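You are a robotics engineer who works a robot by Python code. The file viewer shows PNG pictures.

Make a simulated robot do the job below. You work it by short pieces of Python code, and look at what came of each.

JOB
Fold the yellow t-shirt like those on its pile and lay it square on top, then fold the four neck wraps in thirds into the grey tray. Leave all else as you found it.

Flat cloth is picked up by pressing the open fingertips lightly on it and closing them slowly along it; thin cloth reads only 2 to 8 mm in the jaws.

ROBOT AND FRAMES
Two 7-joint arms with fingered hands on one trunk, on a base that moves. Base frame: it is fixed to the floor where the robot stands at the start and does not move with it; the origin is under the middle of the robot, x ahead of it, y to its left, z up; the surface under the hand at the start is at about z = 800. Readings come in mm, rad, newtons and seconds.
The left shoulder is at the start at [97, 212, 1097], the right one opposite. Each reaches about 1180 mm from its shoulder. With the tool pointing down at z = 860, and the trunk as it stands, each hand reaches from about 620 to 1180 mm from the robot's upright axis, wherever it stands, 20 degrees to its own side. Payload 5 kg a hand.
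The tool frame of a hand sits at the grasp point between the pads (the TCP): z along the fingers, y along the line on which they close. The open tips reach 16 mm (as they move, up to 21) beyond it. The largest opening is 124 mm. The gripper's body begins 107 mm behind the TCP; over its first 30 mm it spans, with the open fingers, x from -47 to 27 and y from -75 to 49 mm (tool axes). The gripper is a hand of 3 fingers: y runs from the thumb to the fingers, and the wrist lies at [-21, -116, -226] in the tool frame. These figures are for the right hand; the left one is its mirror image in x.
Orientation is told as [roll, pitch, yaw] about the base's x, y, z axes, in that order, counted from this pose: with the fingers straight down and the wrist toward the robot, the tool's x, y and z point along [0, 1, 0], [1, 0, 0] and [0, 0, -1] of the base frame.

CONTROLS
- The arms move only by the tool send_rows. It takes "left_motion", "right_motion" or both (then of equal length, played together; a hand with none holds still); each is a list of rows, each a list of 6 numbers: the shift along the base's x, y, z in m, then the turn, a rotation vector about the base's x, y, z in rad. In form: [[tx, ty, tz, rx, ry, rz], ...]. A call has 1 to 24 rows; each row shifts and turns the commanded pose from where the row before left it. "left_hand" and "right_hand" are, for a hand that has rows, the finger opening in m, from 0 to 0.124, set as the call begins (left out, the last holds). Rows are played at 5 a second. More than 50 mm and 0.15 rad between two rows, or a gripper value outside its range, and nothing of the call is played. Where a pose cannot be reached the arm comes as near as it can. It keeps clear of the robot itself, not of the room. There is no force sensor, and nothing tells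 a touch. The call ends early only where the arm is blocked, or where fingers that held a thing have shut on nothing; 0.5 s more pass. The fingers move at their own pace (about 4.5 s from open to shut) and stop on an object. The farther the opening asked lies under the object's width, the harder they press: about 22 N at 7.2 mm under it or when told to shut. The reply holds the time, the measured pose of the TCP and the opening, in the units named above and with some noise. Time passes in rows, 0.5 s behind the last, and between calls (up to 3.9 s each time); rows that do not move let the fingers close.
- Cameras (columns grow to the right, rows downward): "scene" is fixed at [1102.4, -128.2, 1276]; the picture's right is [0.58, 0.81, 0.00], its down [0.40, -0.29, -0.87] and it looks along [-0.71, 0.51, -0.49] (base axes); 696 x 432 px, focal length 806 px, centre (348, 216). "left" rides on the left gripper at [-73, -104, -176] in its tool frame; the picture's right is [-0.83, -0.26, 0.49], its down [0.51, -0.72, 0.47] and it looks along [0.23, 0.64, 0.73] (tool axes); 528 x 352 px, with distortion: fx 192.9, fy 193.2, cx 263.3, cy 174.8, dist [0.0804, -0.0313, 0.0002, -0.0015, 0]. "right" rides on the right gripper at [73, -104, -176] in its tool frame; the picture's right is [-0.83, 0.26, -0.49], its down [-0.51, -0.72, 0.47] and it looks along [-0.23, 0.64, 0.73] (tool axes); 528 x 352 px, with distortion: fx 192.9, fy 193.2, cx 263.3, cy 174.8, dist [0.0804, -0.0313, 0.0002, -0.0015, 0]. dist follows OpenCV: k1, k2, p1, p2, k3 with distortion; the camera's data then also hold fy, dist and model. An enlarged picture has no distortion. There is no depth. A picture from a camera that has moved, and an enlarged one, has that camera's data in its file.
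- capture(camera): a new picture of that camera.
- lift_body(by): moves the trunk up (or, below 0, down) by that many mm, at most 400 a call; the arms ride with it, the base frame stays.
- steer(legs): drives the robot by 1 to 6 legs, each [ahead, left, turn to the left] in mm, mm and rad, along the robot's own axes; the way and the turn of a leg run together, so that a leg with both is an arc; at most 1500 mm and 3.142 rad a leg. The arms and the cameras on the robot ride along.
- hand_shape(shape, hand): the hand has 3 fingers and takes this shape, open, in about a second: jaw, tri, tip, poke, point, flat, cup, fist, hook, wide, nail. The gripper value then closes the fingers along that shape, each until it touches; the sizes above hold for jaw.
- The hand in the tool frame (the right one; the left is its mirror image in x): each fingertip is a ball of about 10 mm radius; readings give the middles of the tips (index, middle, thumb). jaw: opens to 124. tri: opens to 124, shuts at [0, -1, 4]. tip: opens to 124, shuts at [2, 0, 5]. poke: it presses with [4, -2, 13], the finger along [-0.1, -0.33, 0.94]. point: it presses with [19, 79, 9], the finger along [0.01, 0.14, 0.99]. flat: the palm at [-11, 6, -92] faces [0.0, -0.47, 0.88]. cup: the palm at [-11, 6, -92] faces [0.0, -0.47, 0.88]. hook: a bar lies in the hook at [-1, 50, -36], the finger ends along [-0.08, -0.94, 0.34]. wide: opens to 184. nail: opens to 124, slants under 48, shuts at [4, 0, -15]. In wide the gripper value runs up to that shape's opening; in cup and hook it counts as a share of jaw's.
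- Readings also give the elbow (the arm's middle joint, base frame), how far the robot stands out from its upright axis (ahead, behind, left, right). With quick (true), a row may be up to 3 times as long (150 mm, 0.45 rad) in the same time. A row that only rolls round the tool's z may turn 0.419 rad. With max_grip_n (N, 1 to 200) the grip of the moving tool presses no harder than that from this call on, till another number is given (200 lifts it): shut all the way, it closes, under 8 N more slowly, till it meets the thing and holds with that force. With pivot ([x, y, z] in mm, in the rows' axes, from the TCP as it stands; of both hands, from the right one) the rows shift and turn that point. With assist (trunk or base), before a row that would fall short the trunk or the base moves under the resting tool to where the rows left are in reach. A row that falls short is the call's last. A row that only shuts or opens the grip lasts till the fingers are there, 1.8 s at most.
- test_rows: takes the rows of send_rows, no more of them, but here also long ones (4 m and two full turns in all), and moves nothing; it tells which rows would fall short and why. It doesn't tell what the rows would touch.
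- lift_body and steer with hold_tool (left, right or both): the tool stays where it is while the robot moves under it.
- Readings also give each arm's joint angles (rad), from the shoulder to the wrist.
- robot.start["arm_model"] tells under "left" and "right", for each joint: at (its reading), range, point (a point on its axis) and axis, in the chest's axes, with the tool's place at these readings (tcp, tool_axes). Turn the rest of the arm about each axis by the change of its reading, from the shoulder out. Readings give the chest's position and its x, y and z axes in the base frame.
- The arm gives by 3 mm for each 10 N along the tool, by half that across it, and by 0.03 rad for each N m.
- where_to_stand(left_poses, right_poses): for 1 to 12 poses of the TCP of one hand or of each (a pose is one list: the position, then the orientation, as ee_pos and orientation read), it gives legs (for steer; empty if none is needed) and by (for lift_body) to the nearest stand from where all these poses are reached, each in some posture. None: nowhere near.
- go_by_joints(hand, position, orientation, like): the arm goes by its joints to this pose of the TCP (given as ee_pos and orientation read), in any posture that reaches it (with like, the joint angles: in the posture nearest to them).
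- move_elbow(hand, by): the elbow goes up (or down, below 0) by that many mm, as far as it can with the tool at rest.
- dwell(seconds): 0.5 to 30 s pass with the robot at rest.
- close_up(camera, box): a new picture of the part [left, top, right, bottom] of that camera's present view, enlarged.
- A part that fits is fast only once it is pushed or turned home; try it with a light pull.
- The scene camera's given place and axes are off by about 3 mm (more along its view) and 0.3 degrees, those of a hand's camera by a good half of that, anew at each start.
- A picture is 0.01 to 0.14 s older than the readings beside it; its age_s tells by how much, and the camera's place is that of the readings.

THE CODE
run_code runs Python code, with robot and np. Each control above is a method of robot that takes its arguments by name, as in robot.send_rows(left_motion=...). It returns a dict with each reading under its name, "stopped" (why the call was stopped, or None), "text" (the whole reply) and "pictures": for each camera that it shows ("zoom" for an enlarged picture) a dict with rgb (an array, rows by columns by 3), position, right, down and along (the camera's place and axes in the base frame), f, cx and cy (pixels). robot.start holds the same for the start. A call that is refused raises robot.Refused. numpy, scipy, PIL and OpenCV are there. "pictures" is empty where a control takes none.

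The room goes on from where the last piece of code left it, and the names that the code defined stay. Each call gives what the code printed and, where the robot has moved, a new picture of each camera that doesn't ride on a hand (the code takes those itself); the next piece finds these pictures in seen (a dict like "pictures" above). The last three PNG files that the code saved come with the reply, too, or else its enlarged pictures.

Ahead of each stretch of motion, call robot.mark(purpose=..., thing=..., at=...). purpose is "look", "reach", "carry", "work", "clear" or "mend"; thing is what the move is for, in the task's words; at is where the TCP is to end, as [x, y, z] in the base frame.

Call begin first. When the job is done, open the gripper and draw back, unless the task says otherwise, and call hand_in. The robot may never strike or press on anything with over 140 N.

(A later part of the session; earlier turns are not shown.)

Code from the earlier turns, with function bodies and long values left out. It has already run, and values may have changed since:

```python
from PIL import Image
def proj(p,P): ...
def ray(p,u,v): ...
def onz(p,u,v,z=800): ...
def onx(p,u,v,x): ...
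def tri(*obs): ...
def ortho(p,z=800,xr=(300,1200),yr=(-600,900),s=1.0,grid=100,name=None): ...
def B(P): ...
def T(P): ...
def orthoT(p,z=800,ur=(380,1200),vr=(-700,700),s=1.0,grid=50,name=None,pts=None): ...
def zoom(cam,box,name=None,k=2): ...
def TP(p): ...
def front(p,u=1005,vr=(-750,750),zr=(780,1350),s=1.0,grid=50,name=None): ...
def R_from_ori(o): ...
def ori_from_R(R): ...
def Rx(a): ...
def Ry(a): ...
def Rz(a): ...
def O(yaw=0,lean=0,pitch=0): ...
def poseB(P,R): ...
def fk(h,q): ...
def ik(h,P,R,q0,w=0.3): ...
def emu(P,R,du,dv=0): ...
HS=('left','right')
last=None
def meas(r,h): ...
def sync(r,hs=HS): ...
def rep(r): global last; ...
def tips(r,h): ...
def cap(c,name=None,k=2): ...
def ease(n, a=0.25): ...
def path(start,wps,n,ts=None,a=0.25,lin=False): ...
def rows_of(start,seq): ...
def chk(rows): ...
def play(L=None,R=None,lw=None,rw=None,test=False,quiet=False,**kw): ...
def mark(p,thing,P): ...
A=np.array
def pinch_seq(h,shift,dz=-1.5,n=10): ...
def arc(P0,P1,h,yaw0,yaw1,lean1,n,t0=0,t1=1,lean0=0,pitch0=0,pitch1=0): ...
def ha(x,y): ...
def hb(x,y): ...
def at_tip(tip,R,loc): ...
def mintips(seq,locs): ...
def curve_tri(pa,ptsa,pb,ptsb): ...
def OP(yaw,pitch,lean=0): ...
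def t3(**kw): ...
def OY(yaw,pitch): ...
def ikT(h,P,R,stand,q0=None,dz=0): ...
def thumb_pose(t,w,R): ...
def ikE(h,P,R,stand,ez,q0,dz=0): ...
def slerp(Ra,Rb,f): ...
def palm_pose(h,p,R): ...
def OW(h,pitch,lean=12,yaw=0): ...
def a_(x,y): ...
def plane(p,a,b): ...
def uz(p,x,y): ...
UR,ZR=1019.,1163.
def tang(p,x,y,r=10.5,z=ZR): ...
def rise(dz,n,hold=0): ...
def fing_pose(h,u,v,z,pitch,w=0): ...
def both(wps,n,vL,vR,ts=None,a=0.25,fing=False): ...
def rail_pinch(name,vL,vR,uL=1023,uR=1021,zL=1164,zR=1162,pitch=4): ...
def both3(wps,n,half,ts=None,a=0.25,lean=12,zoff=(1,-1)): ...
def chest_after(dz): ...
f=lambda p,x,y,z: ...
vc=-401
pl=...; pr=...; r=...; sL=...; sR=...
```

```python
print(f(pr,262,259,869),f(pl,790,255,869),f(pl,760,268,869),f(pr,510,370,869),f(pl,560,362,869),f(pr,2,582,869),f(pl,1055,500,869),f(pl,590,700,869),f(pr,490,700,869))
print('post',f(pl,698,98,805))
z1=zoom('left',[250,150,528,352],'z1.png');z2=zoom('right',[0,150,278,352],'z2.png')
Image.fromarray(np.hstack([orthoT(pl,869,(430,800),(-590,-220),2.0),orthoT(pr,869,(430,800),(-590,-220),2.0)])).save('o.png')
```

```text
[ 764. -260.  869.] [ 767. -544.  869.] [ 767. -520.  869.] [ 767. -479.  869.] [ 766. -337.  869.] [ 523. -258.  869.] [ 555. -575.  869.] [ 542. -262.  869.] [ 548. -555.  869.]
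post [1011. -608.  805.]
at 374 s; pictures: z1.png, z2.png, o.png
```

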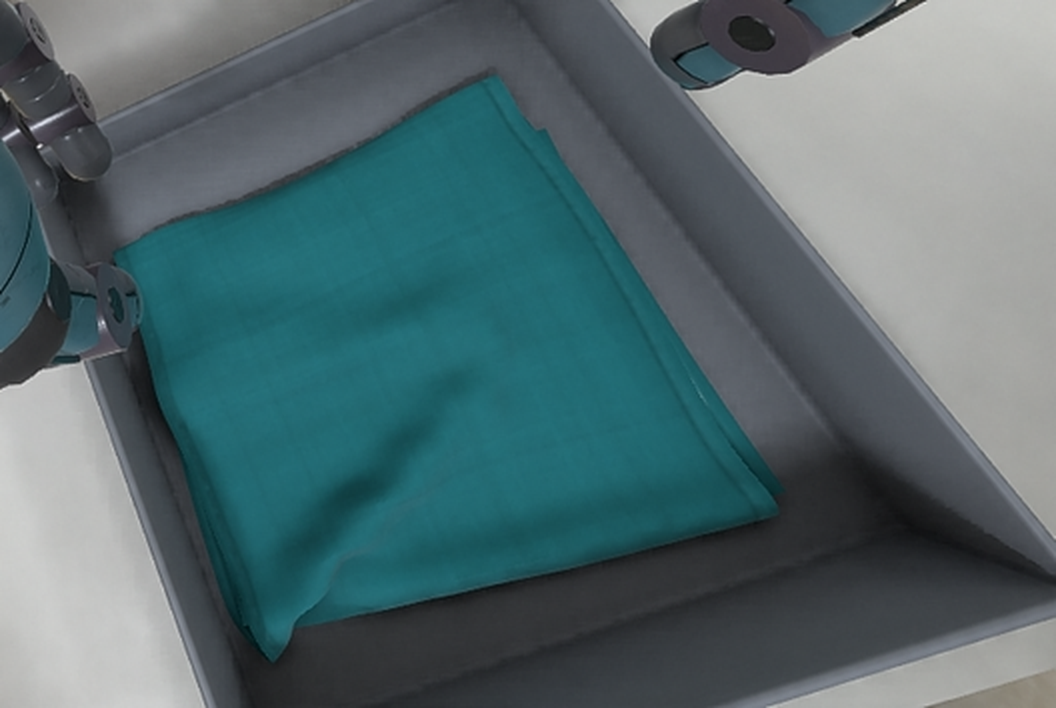

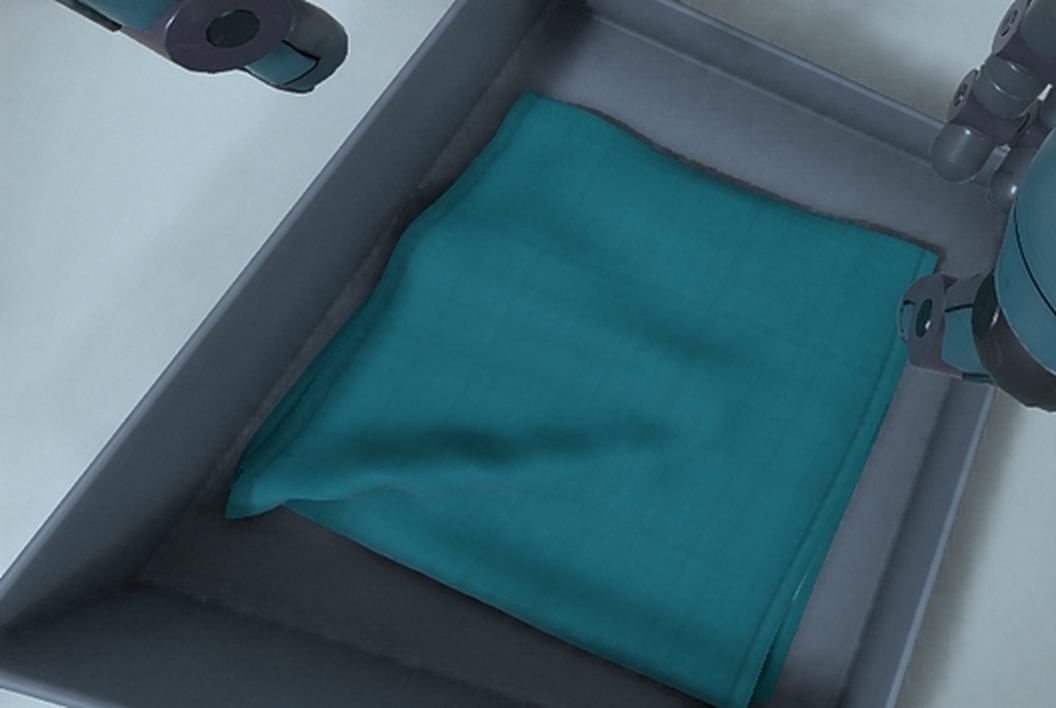

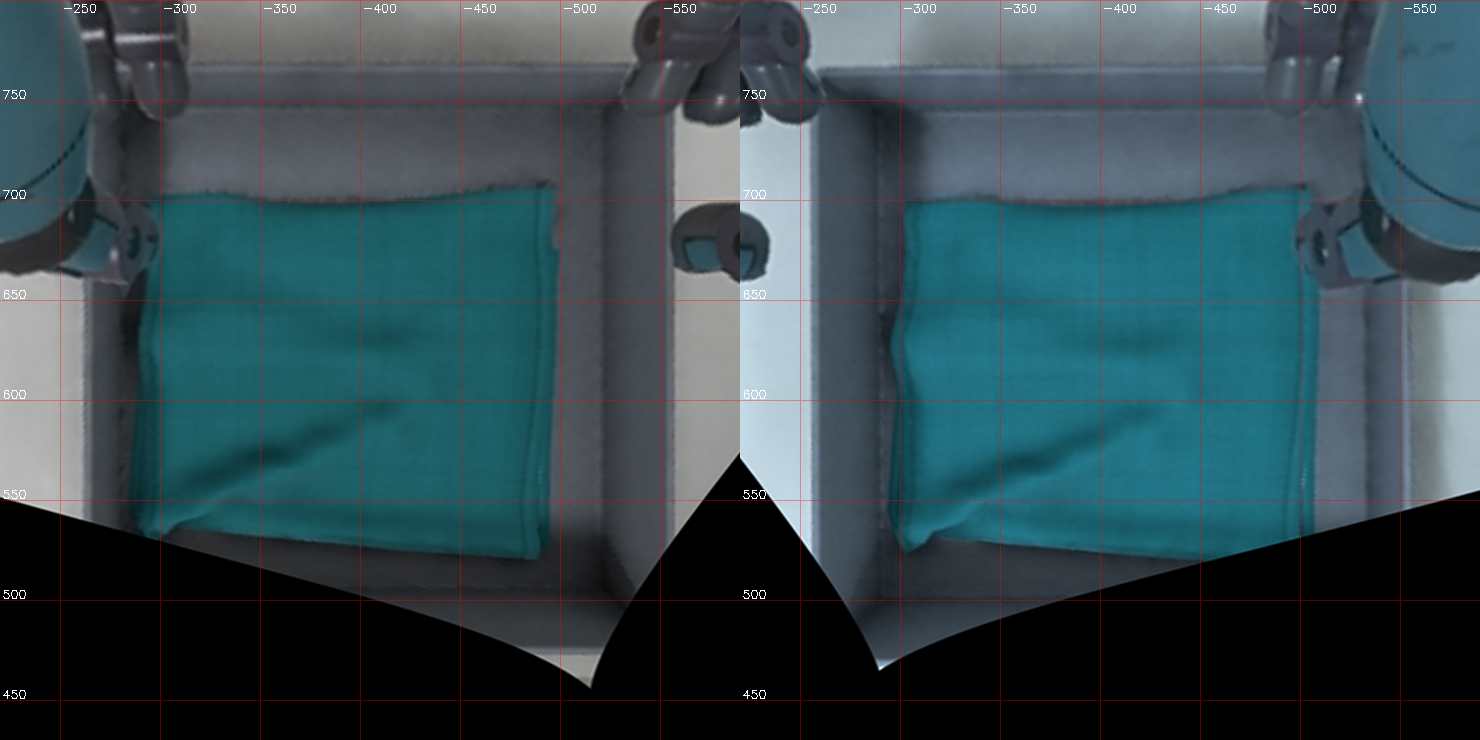

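```python
print('cone tip',t3(z1=(273,660),z2=(228,517)),'cleft',t3(z1=(305,624),z2=(285,504)),'ridge',t3(z1=(345,562),z2=(380,488)))
print('far right corner',t3(z1=(498,72),z2=(940,255)),'far left',t3(z1=(116,255),z2=(528,93)))
for h,a_,b_ in (('left',(500,312),(254,168)),('right',(783,176),(556,312))):
    X,e=t3(pl=a_,pr=b_);P,R=meas(last,h);print(h,'PIP',X,e,'tool',np.round(R.T@(X-P),1))
print(last['left_fingertips'],last['right_fingertips'])
z3=zoom('scene',[60,200,360,432],'z3.png')
```

```text
cone tip (array([ 512., -288.,  832.]), [2.6, 2.6]) cleft (array([ 527., -310.,  850.]), [1.9, 1.9]) ridge (array([ 543., -337.,  851.]), [2.4, 2.4])
far right corner (array([ 711., -514.,  831.]), [0.1, 0.1]) far left (array([ 703., -291.,  835.]), [0.8, 0.8])
left PIP [ 745. -330. 1038.] [0.8, 0.8] tool [-28.   28.6 -54.6]
right PIP [ 751. -472. 1027.] [1.6, 1.6] tool [ 24.7  36.6 -48.3]
[[-7.9, 26.2, 4.9], [16.5, 26.9, 4.7], [0.0, -26.8, 3.5]] [[9.5, 26.2, 4.9], [-15.1, 25.7, 5.2], [-0.6, -27.6, 3.2]]
at 374 s; pictures: z3.png
```

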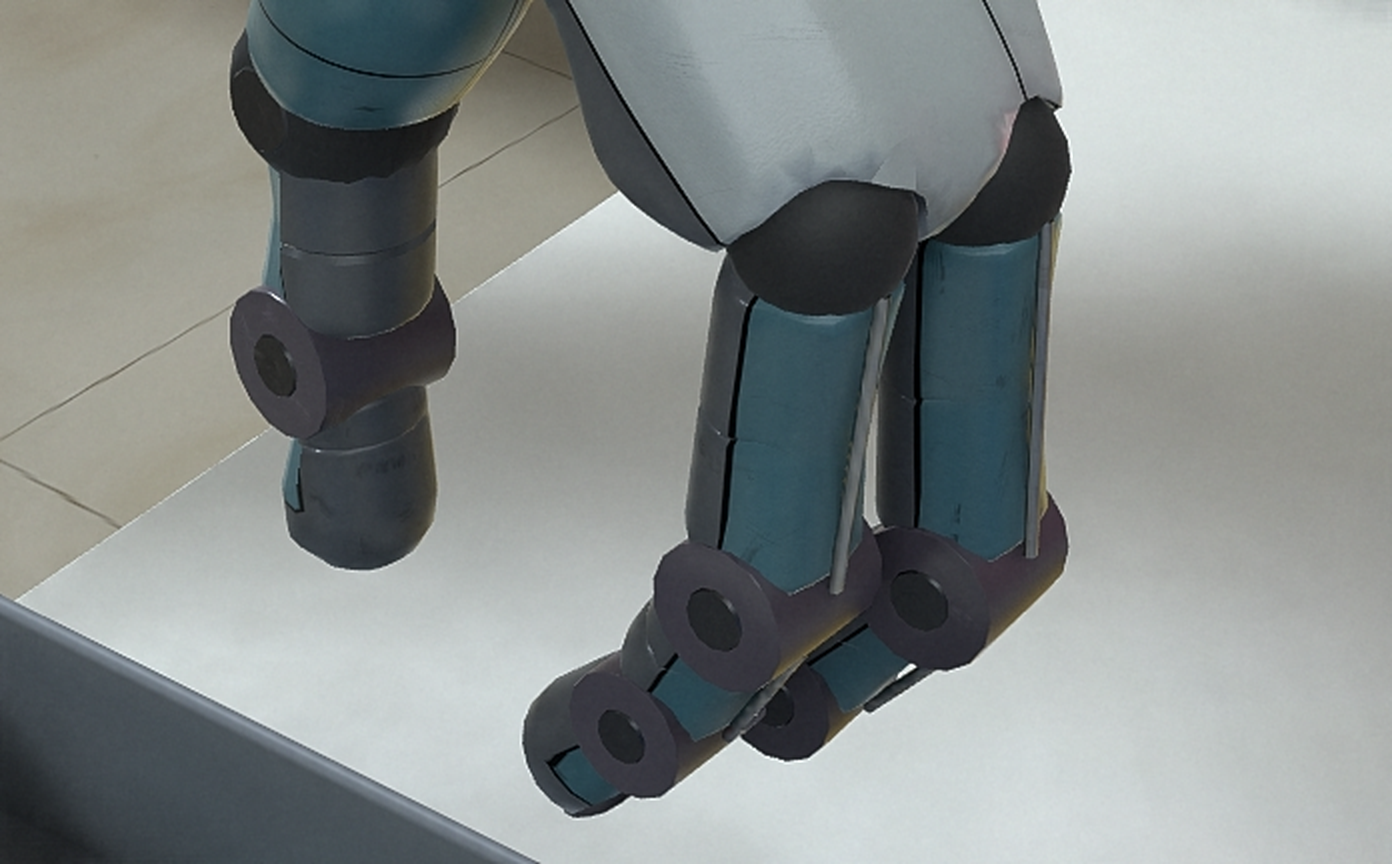

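```python
P,R=meas(last,'left')
def intool(p,x,y,x0):
    o,d=ray(p,x/2,y/2);o=R.T@(T(o)-P);d=R.T@T(d);return np.round(o+d*(x0-o[0])/d[0],1)
for x0 in (-20,-24):
    print('index PIP',intool(z3,714,620,x0),'DIP',intool(z3,620,736,x0+1),'tip',intool(z3,580,735,x0+12))
    print('middle PIP',intool(z3,920,600,x0+24),'DIP',intool(z3,772,706,x0+25),'rim of PIP',intool(z3,988,625,x0+24))
print('thumb tip',intool(z3,362,505,0))
```

```text
index PIP [-20.   41.2 -41.8] DIP [-19.   33.6 -13.2] tip [-8.  22.3  3.6]
middle PIP [  4.   57.6 -43.3] DIP [  5.   42.8 -10.2] rim of PIP [  4.   67.9 -46.7]
index PIP [-24.   43.  -45.7] DIP [-23.   35.5 -17.6] tip [-12.   24.3  -0.8]
middle PIP [  0.   59.1 -47. ] DIP [  1.   44.4 -14.2] rim of PIP [  0.   69.2 -50.3]
thumb tip [  0.  -28.1   1.9]
at 374 s; pictures: none, as the robot has not moved
```

```python
z1=zoom('left',[280,250,400,352],'z1.png');z2=zoom('right',[20,220,160,330],'z2.png');z3=zoom('left',[370,160,500,330],'z3.png')
```

```text
at 374 s; pictures: z1.png, z2.png, z3.png
```

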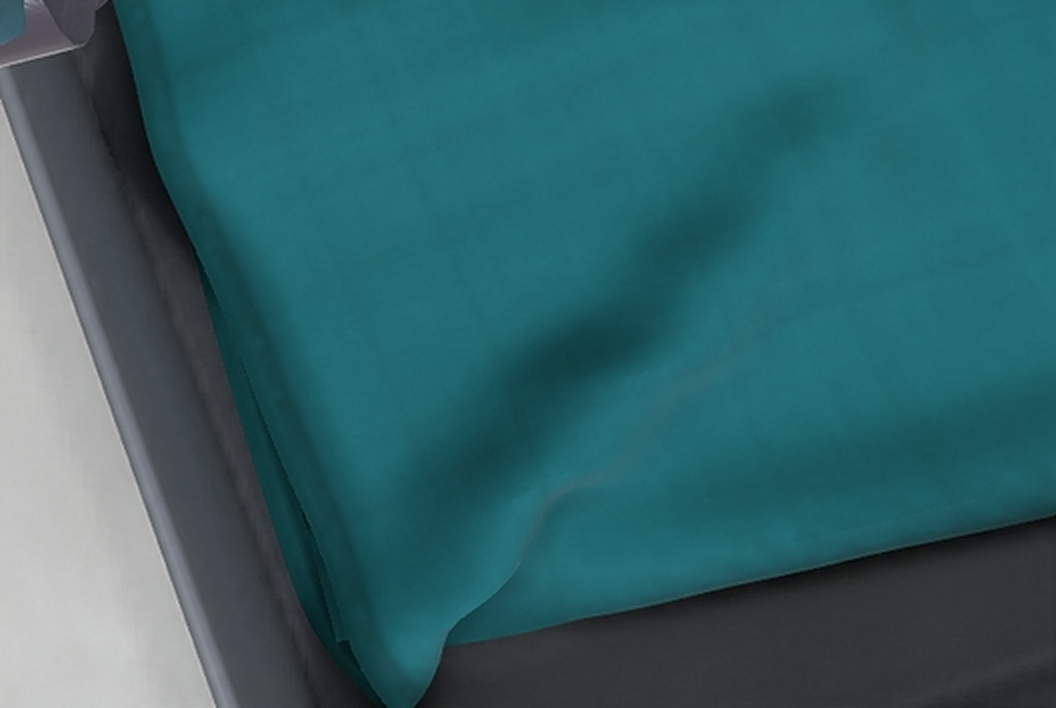

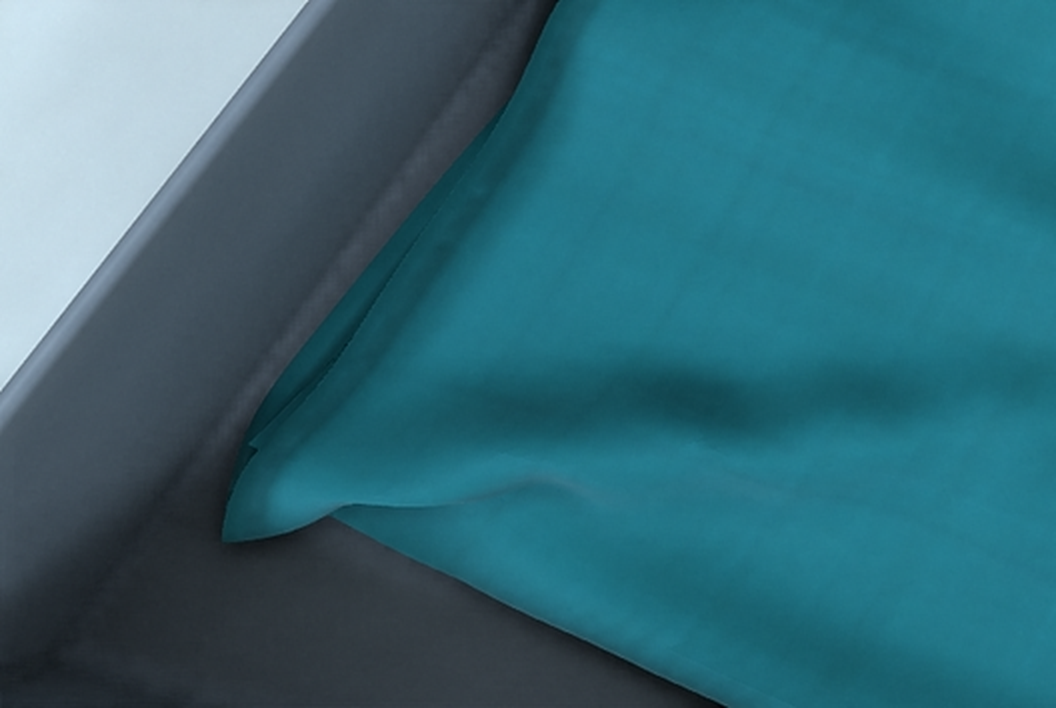

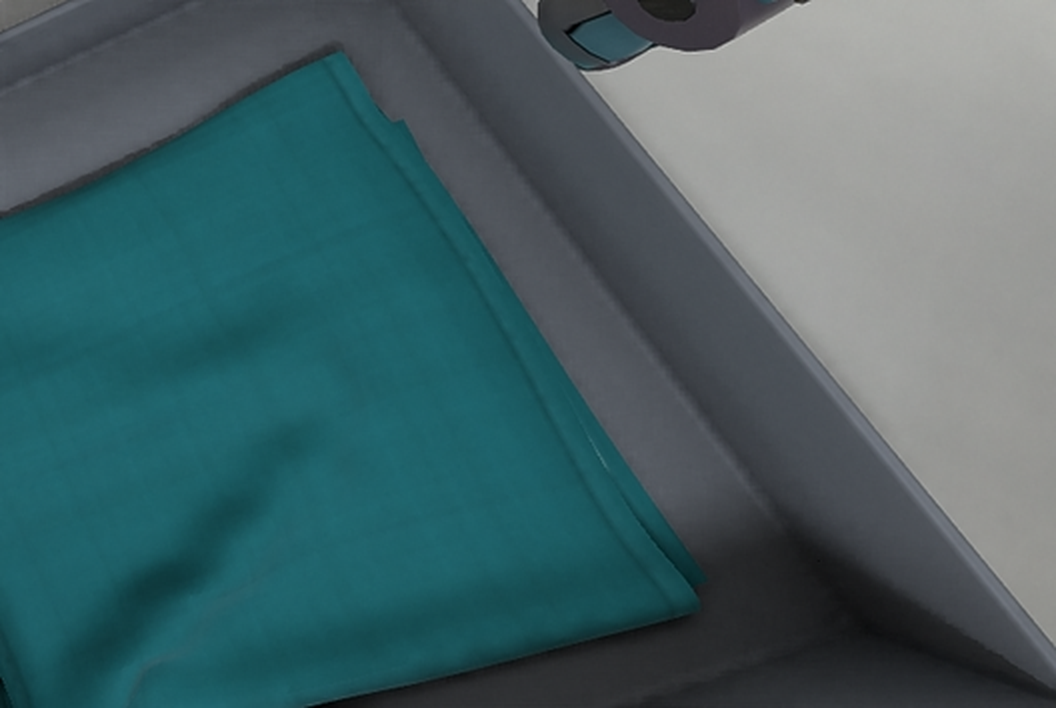

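```python
vc=-417
sL,sR=both3([(790,-407,1105,-7),(925,-414,1203,3),(1022,vc,1203,7)],16,89,lean=12,a=0.25)
t=play(sL,sR,test=True)
if 'every row' in t['text']:
    mark('reach','blue neck wrap',A([1022,vc+89,1203]))
    r=play(sL,sR,lw=40,rw=40)
    z1=zoom('left',[230,120,460,320],'z1.png');z2=zoom('right',[68,120,298,320],'z2.png')
```

```text
{'left': (np.float64(34.2), np.float64(0.043)), 'right': (np.float64(34.2), np.float64(0.043))}
every row is in reach
left fingertips at the last pose, as now bent (base frame): [[1096.0, 100.0, 1204.0], [1087.0, 122.0, 1199.0], [1044.0, 87.0, 1196.0]]
right fingertips at the last pose, as now bent (base frame): [[1158.0, -46.0, 1202.0], [1167.0, -68.0, 1197.0], [1113.0, -75.0, 1196.0]]
t 379.0 stopped: None
  left [1022.1 -326.9 1203.8] err [ 0.1  1.1 -0.2] [ 0.2  0.3 -0. ] w 37.6 elb [ 494. -125. 1239.] q [ 2.48  0.16 -1.32  0.56  1.33 -1.19  0.48]
  right [1021.2 -504.1 1202.5] err [-0.8  1.9  0.5] [-0.1  0.1 -0.1] w 39.3 elb [ 496. -668. 1206.] q [ 2.38  0.22 -0.99  0.61  1.07 -1.28  0.38]
at 379 s; pictures: scene, z1.png, z2.png
```

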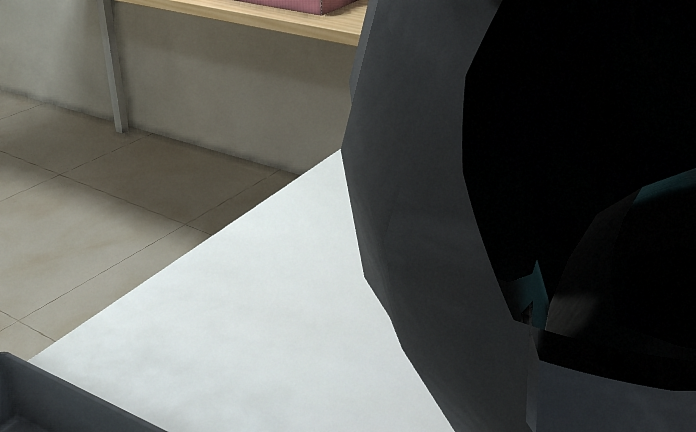

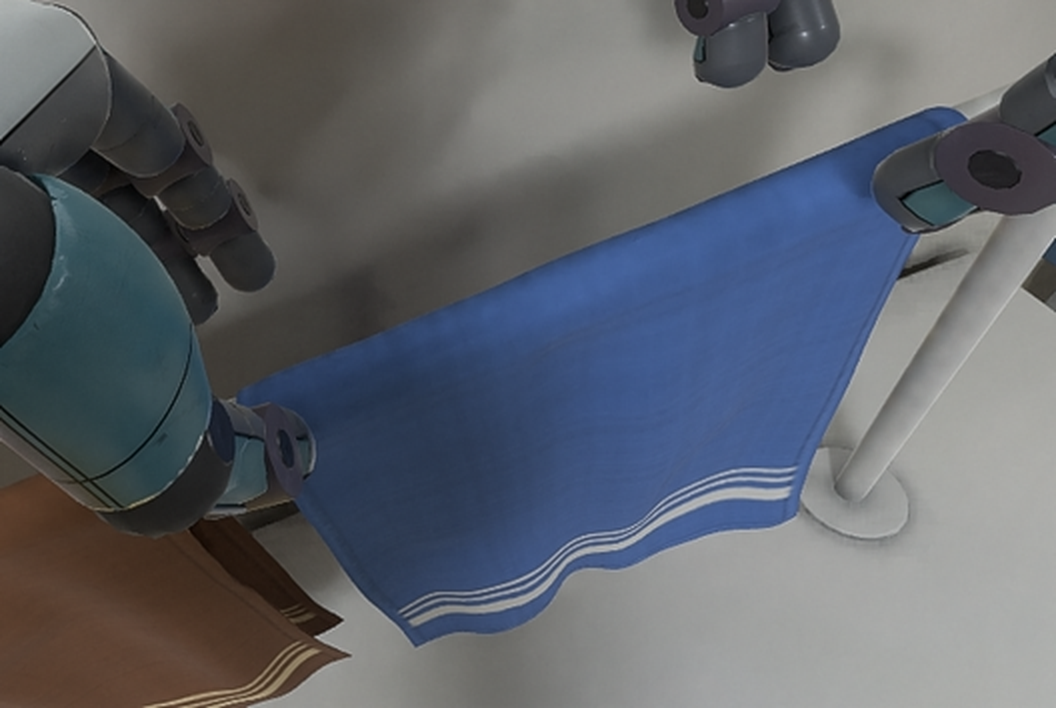

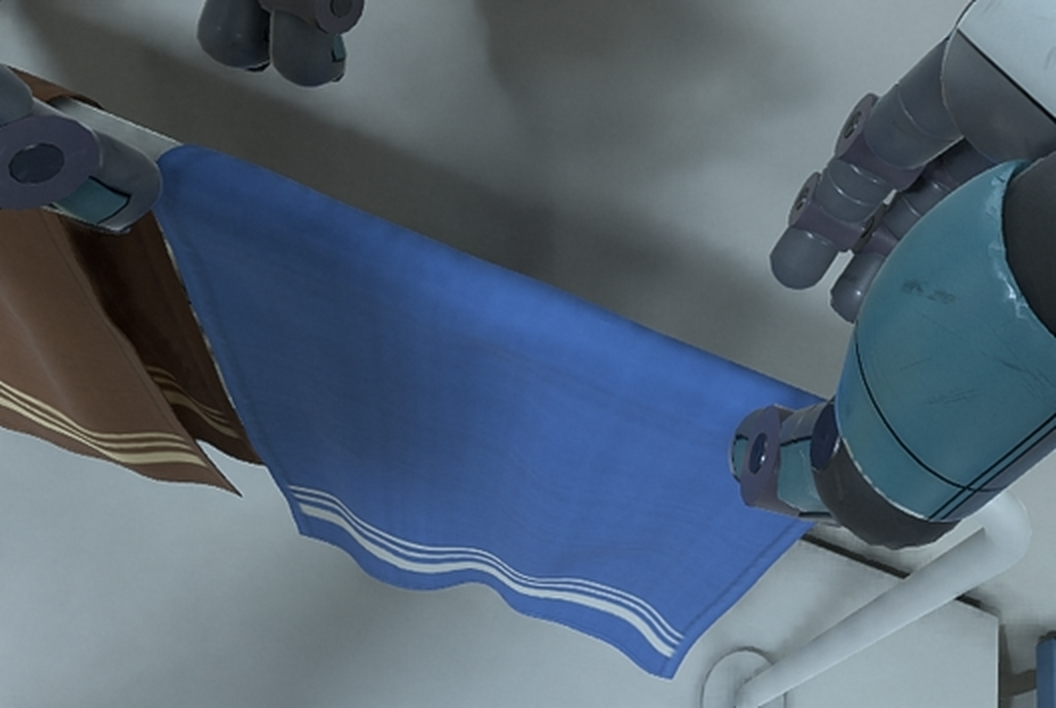

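```python
print('z1',tang(z1,945,107),tang(z1,600,243),tang(z1,243,390))
print('z2',tang(z2,182,145),tang(z2,500,265),tang(z2,825,402))
print('hem',t3(z1=(415,646),z2=(300,532)),t3(z1=(797,516),z2=(671,679)))
def onu(p,x,y,u):
    o,d=ray(p,x/2,y/2);o=T(o);d=T(d);return np.round(o+d*(u-o[0])/d[0])
print('post',t3(z1=(852,492),z2=(748,695)))
print(ZR)
```

```text
z1 (np.float64(1016.7), np.float64(-557.5)) (np.float64(1019.0), np.float64(-444.5)) (np.float64(1019.4), np.float64(-315.6))
z2 (np.float64(1015.5), np.float64(-299.1)) (np.float64(1019.3), np.float64(-403.4)) (np.float64(1018.2), np.float64(-522.2))
hem (array([ 999., -316.,  891.]), [1.8, 1.8]) (array([ 995., -542.,  889.]), [0.8, 0.8])
post (array([1014., -607.,  815.]), [1.7, 1.7])
1163.0
at 379 s; pictures: none, as the robot has not moved
```

```python
print('brown front',t3(z1=(350,655),z2=(241,495)))
for u in (1015,1025,1035,1045): print(u,'back z1',onu(z1,343,621,u),'back z2',onu(z2,197,440,u),onu(z2,262,463,u))
pl2=cap('left','pl.png');pr2=cap('right','pr.png')
z3=zoom('right',[80,170,170,260],'z3.png')
```

```text
brown front (array([1005., -278.,  895.]), [2.1, 2.1])
1015 back z1 [1015. -287.  934.] back z2 [1015. -249.  917.] [1015. -286.  920.]
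1025 back z1 [1025. -280.  897.] back z2 [1025. -231.  879.] [1025. -271.  882.]
1035 back z1 [1035. -274.  860.] back z2 [1035. -213.  841.] [1035. -256.  844.]
1045 back z1 [1045. -268.  823.] back z2 [1045. -194.  803.] [1045. -240.  806.]
at 379 s; pictures: pl.png, pr.png, z3.png
```

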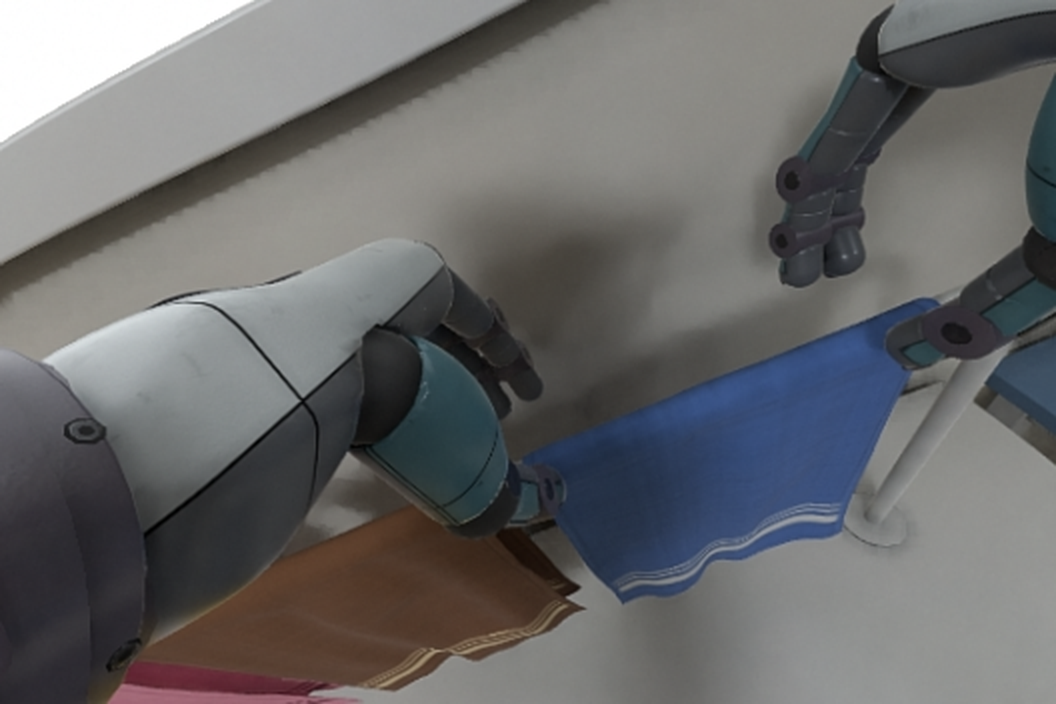

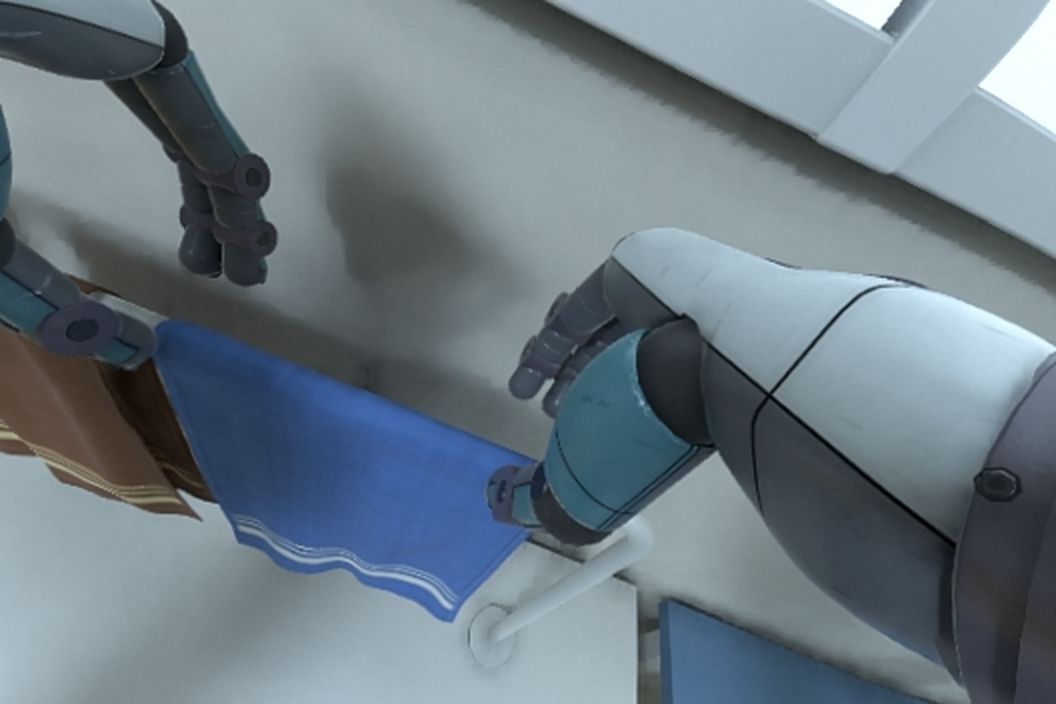

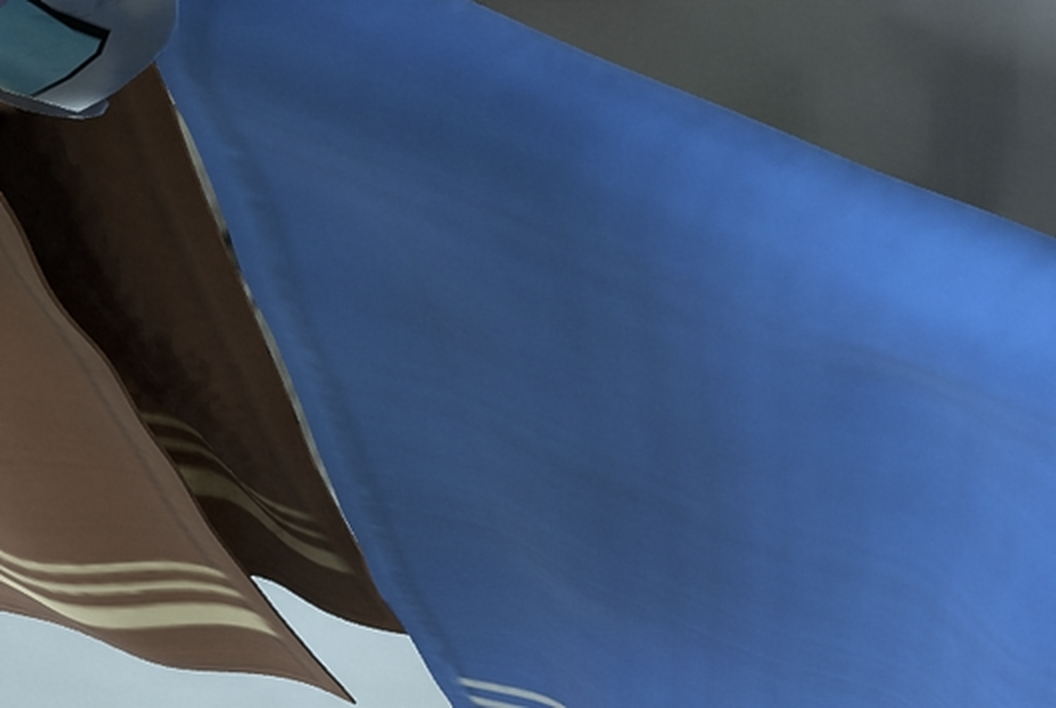

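```python
vc=-428;vL,vR=vc+89,vc-89
r=rail_pinch('blue neck wrap',vL,vR,uL=1020.5,uR=1019.5)
z1=zoom('left',[230,100,480,290],'z1.png');z2=zoom('right',[48,100,298,290],'z2.png')
```

```text
closed [[-7.9, 14.1, 5.8], [15.8, 10.8, 5.8], [0.6, -16.5, 3.7]] [[9.0, 14.8, 5.7], [-14.5, 12.2, 6.4], [-0.3, -17.4, 3.9]] [ 1.1  1.2 -1.6] [ 0.9  1.8 -0.8]
t 389.7 stopped: None
  left [1020.2 -338.3 1195.2] err [-0.3  0.7 -0.8] [-0.1 -0.1  0.1] w 1.0 elb [ 494. -150. 1243.] q [ 2.48  0.11 -1.33  0.47  1.37 -1.21  0.45]
  right [1018.6 -515.5 1193.9] err [-0.9  1.5 -0.1] [-0.2 -0.2 -0.1] w 0.0 elb [ 495. -660. 1210.] q [ 2.39  0.21 -0.97  0.55  1.08 -1.31  0.34]
[[-9.0, 7.6, 3.6], [14.9, 7.1, 3.6], [0.1, -11.2, 2.9]] [[9.5, 6.5, 5.0], [-14.7, 5.1, 4.3], [-0.3, -9.3, 2.9]]
at 390 s; pictures: scene, z1.png, z2.png
```

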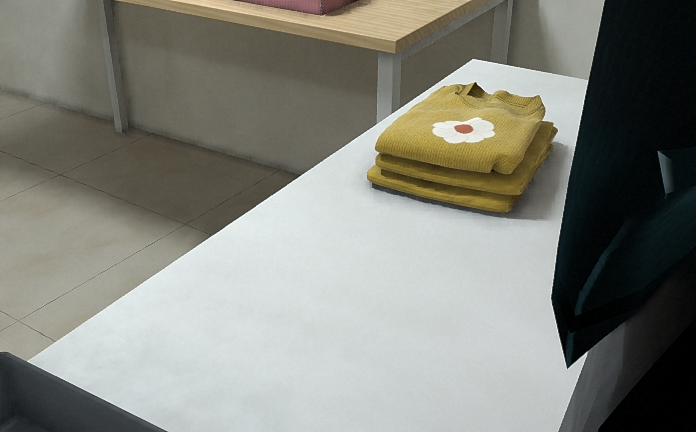

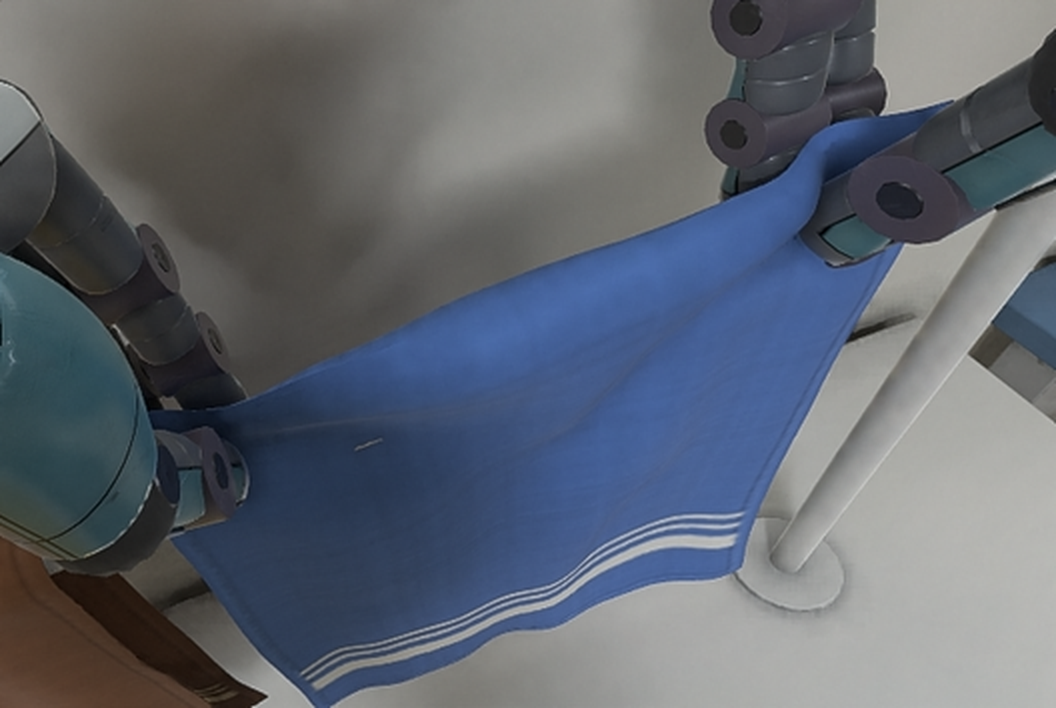

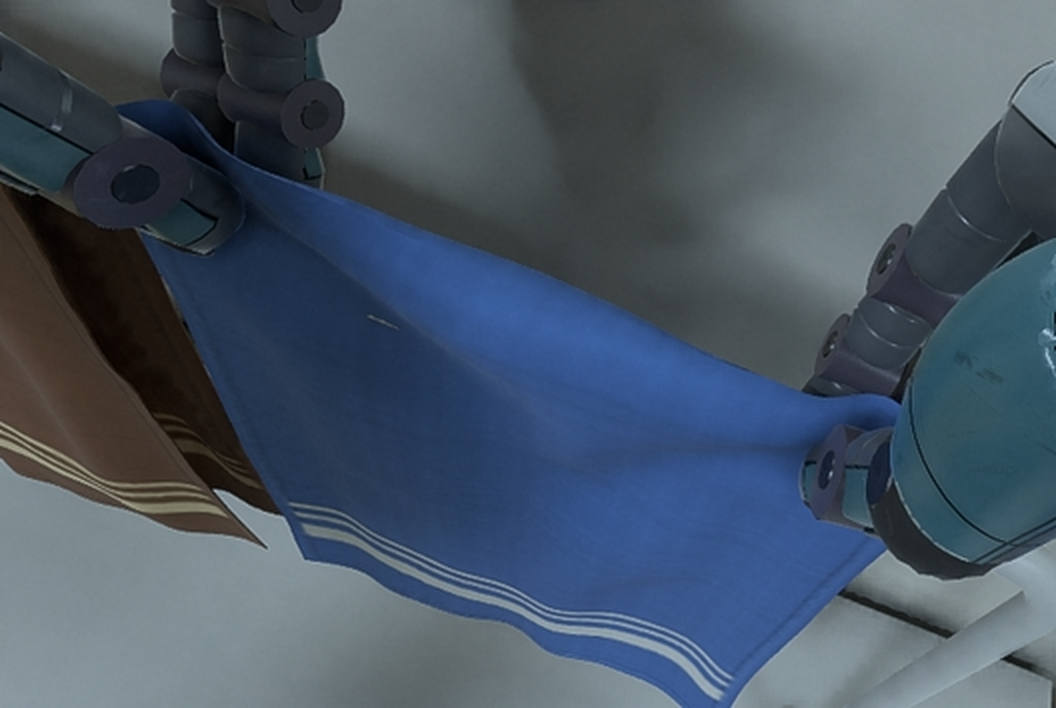

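```python
sL,sR=both([(1002,1193,15),(976,1171,29),(969,1139,38)],11,vL,vR,ts=[1,2.15,3.2],fing=True)
t=play(sL,sR,test=True)
if 'every row' in t['text']:
    mark('work','blue neck wrap: draw it forward to its third line',sL[-1][0])
    r=play(sL,sR)
    print(r['left_fingertips'],r['right_fingertips'])
    pl=cap('left','pl.png');pr=cap('right','pr.png')
```

```text
{'left': (np.float64(12.4), np.float64(0.075)), 'right': (np.float64(12.6), np.float64(0.075))}
every row is in reach
left fingertips at the last pose, as now bent (base frame): [[1026.0, 58.0, 1139.0], [1019.0, 80.0, 1135.0], [1009.0, 60.0, 1127.0]]
right fingertips at the last pose, as now bent (base frame): [[1087.0, -89.0, 1137.0], [1097.0, -110.0, 1134.0], [1078.0, -103.0, 1127.0]]
t 393.1 stopped: None
  left [ 959.1 -337.9 1135.8] err [-0.4  1.1 -0.7] [-0.2  0.2  0.1] w 0.0 elb [ 455.   63. 1155.] q [ 2.32  0.58 -1.47  1.51  0.59 -0.89  1.29]
  right [ 958.8 -515.6 1136.4] err [-0.7  1.4 -0.1] [-0.2  0.3  0. ] w 0.0 elb [ 434. -850. 1051.] q [ 2.03  0.63 -1.02  1.53  0.6  -0.94  0.9 ]
[[-9.2, 5.9, 5.4], [16.0, 4.6, 3.9], [1.3, -11.2, 2.6]] [[9.5, 6.5, 5.0], [-16.4, 4.2, 4.4], [-0.3, -9.3, 2.9]]
at 393 s; pictures: scene, pl.png, pr.png
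```

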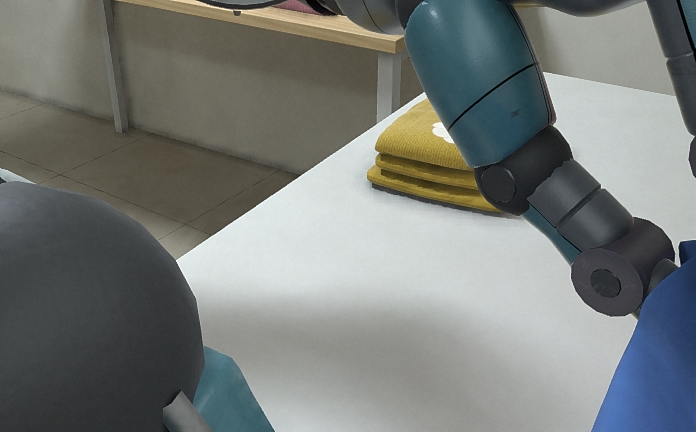

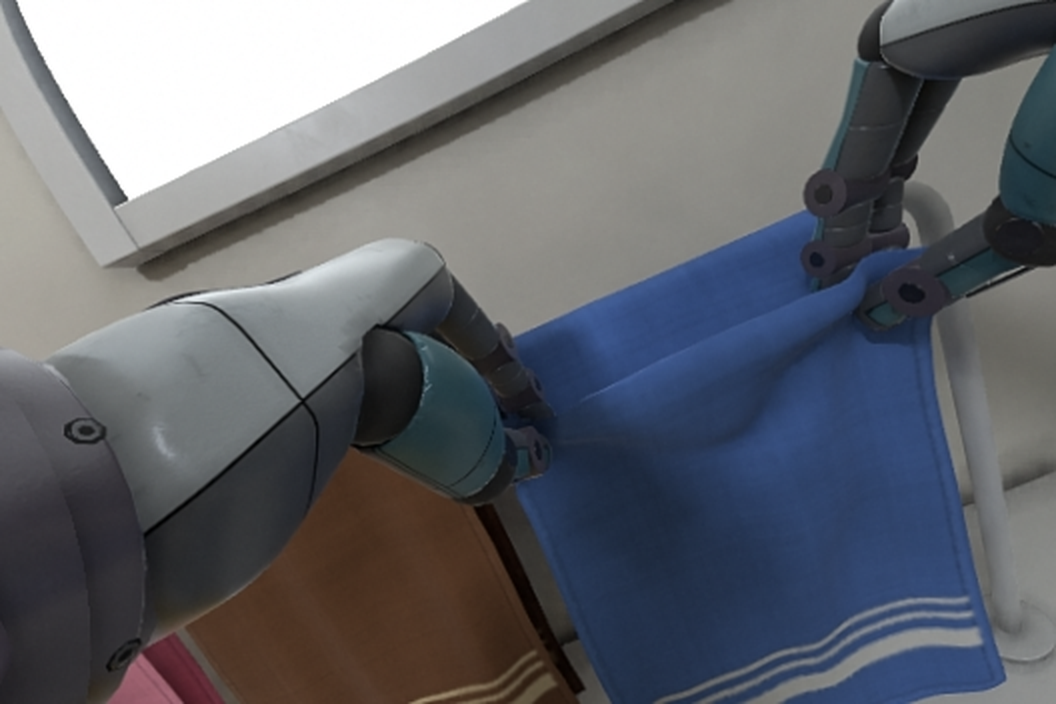

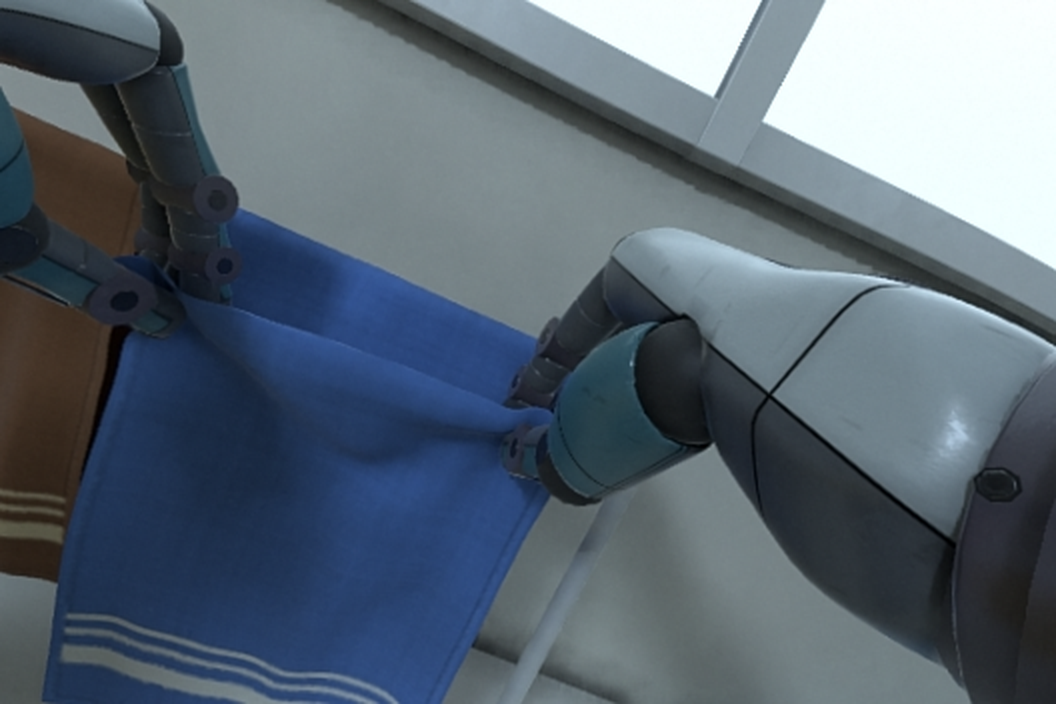

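```python
mark('reach','blue neck wrap: its third line on the rail',A([1020,vL,1200]))
sL,sR=both([(953,1135,38),(955,1162,30),(986,1200,16),(1019.5,1200,6)],16,vL,vR,ts=[5,8.5,12.5,16],a=0.0)
r=play(sL,sR,lw=40,rw=40)
z1=zoom('left',[230,120,460,320],'z1.png');z2=zoom('right',[68,120,298,320],'z2.png')
```

```text
t 397.2 stopped: None
  left [1019.2 -338.  1199.5] err [-0.3  1.  -0.5] [-0.  -0.1 -0.1] w 38.1 elb [ 493. -129. 1241.] q [ 2.48  0.16 -1.36  0.56  1.36 -1.18  0.5 ]
  right [1018.6 -516.4 1199.6] err [-0.9  0.6 -0.4] [-0.1 -0.   0.1] w 39.3 elb [ 494. -675. 1207.] q [ 2.39  0.24 -1.01  0.6   1.11 -1.29  0.36]
at 397 s; pictures: scene, z1.png, z2.png
```

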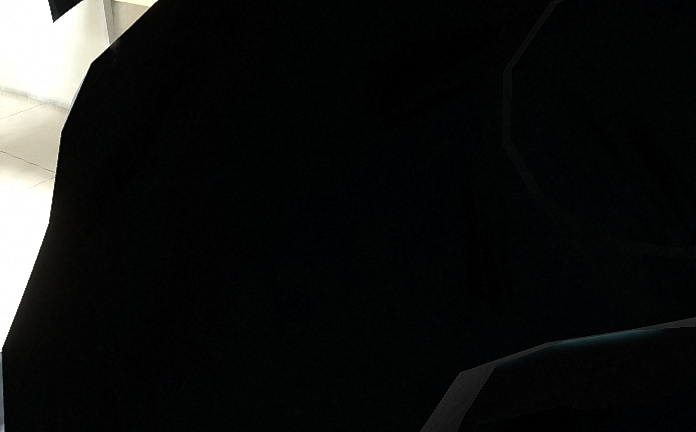

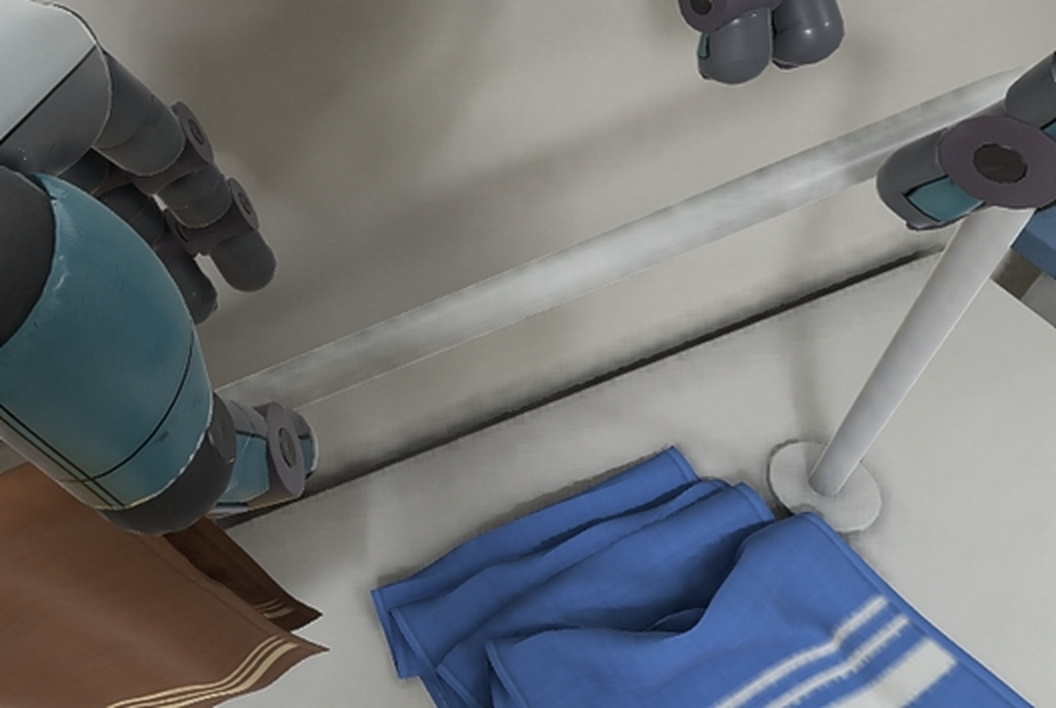

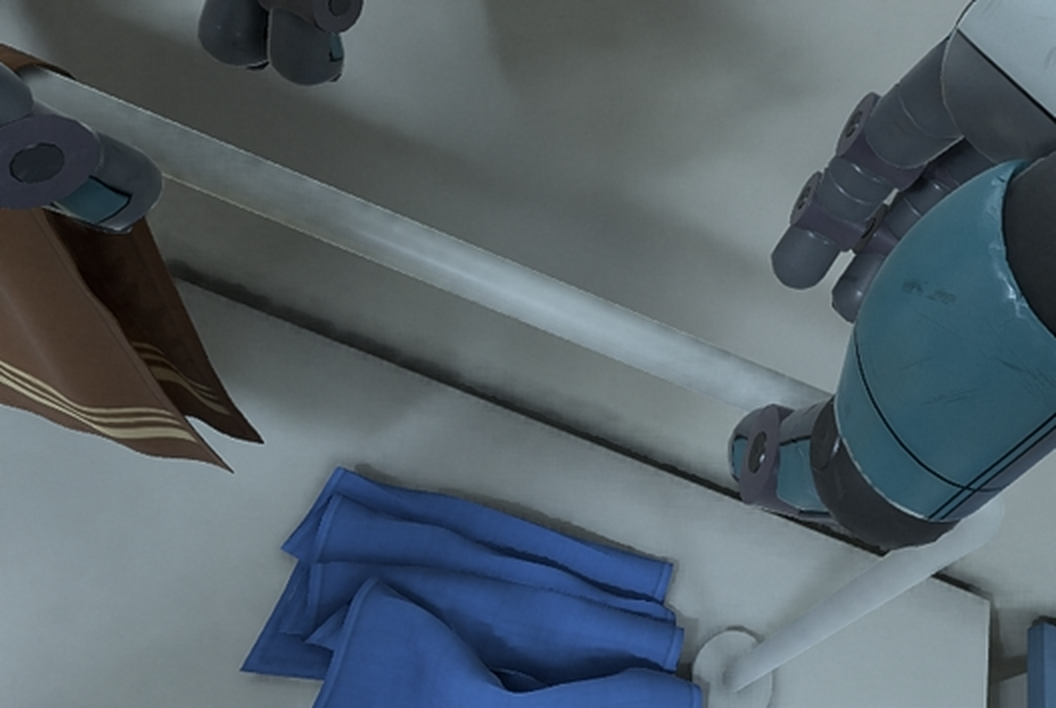

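```python
pl=cap('left','pl.png');pr=cap('right','pr.png')
Image.fromarray(np.hstack([orthoT(pl,805,(760,1130),(-640,-240),2.0),orthoT(pr,805,(760,1130),(-640,-240),2.0)])).save('o.png')
```

```text
at 397 s; pictures: pl.png, pr.png, o.png
```

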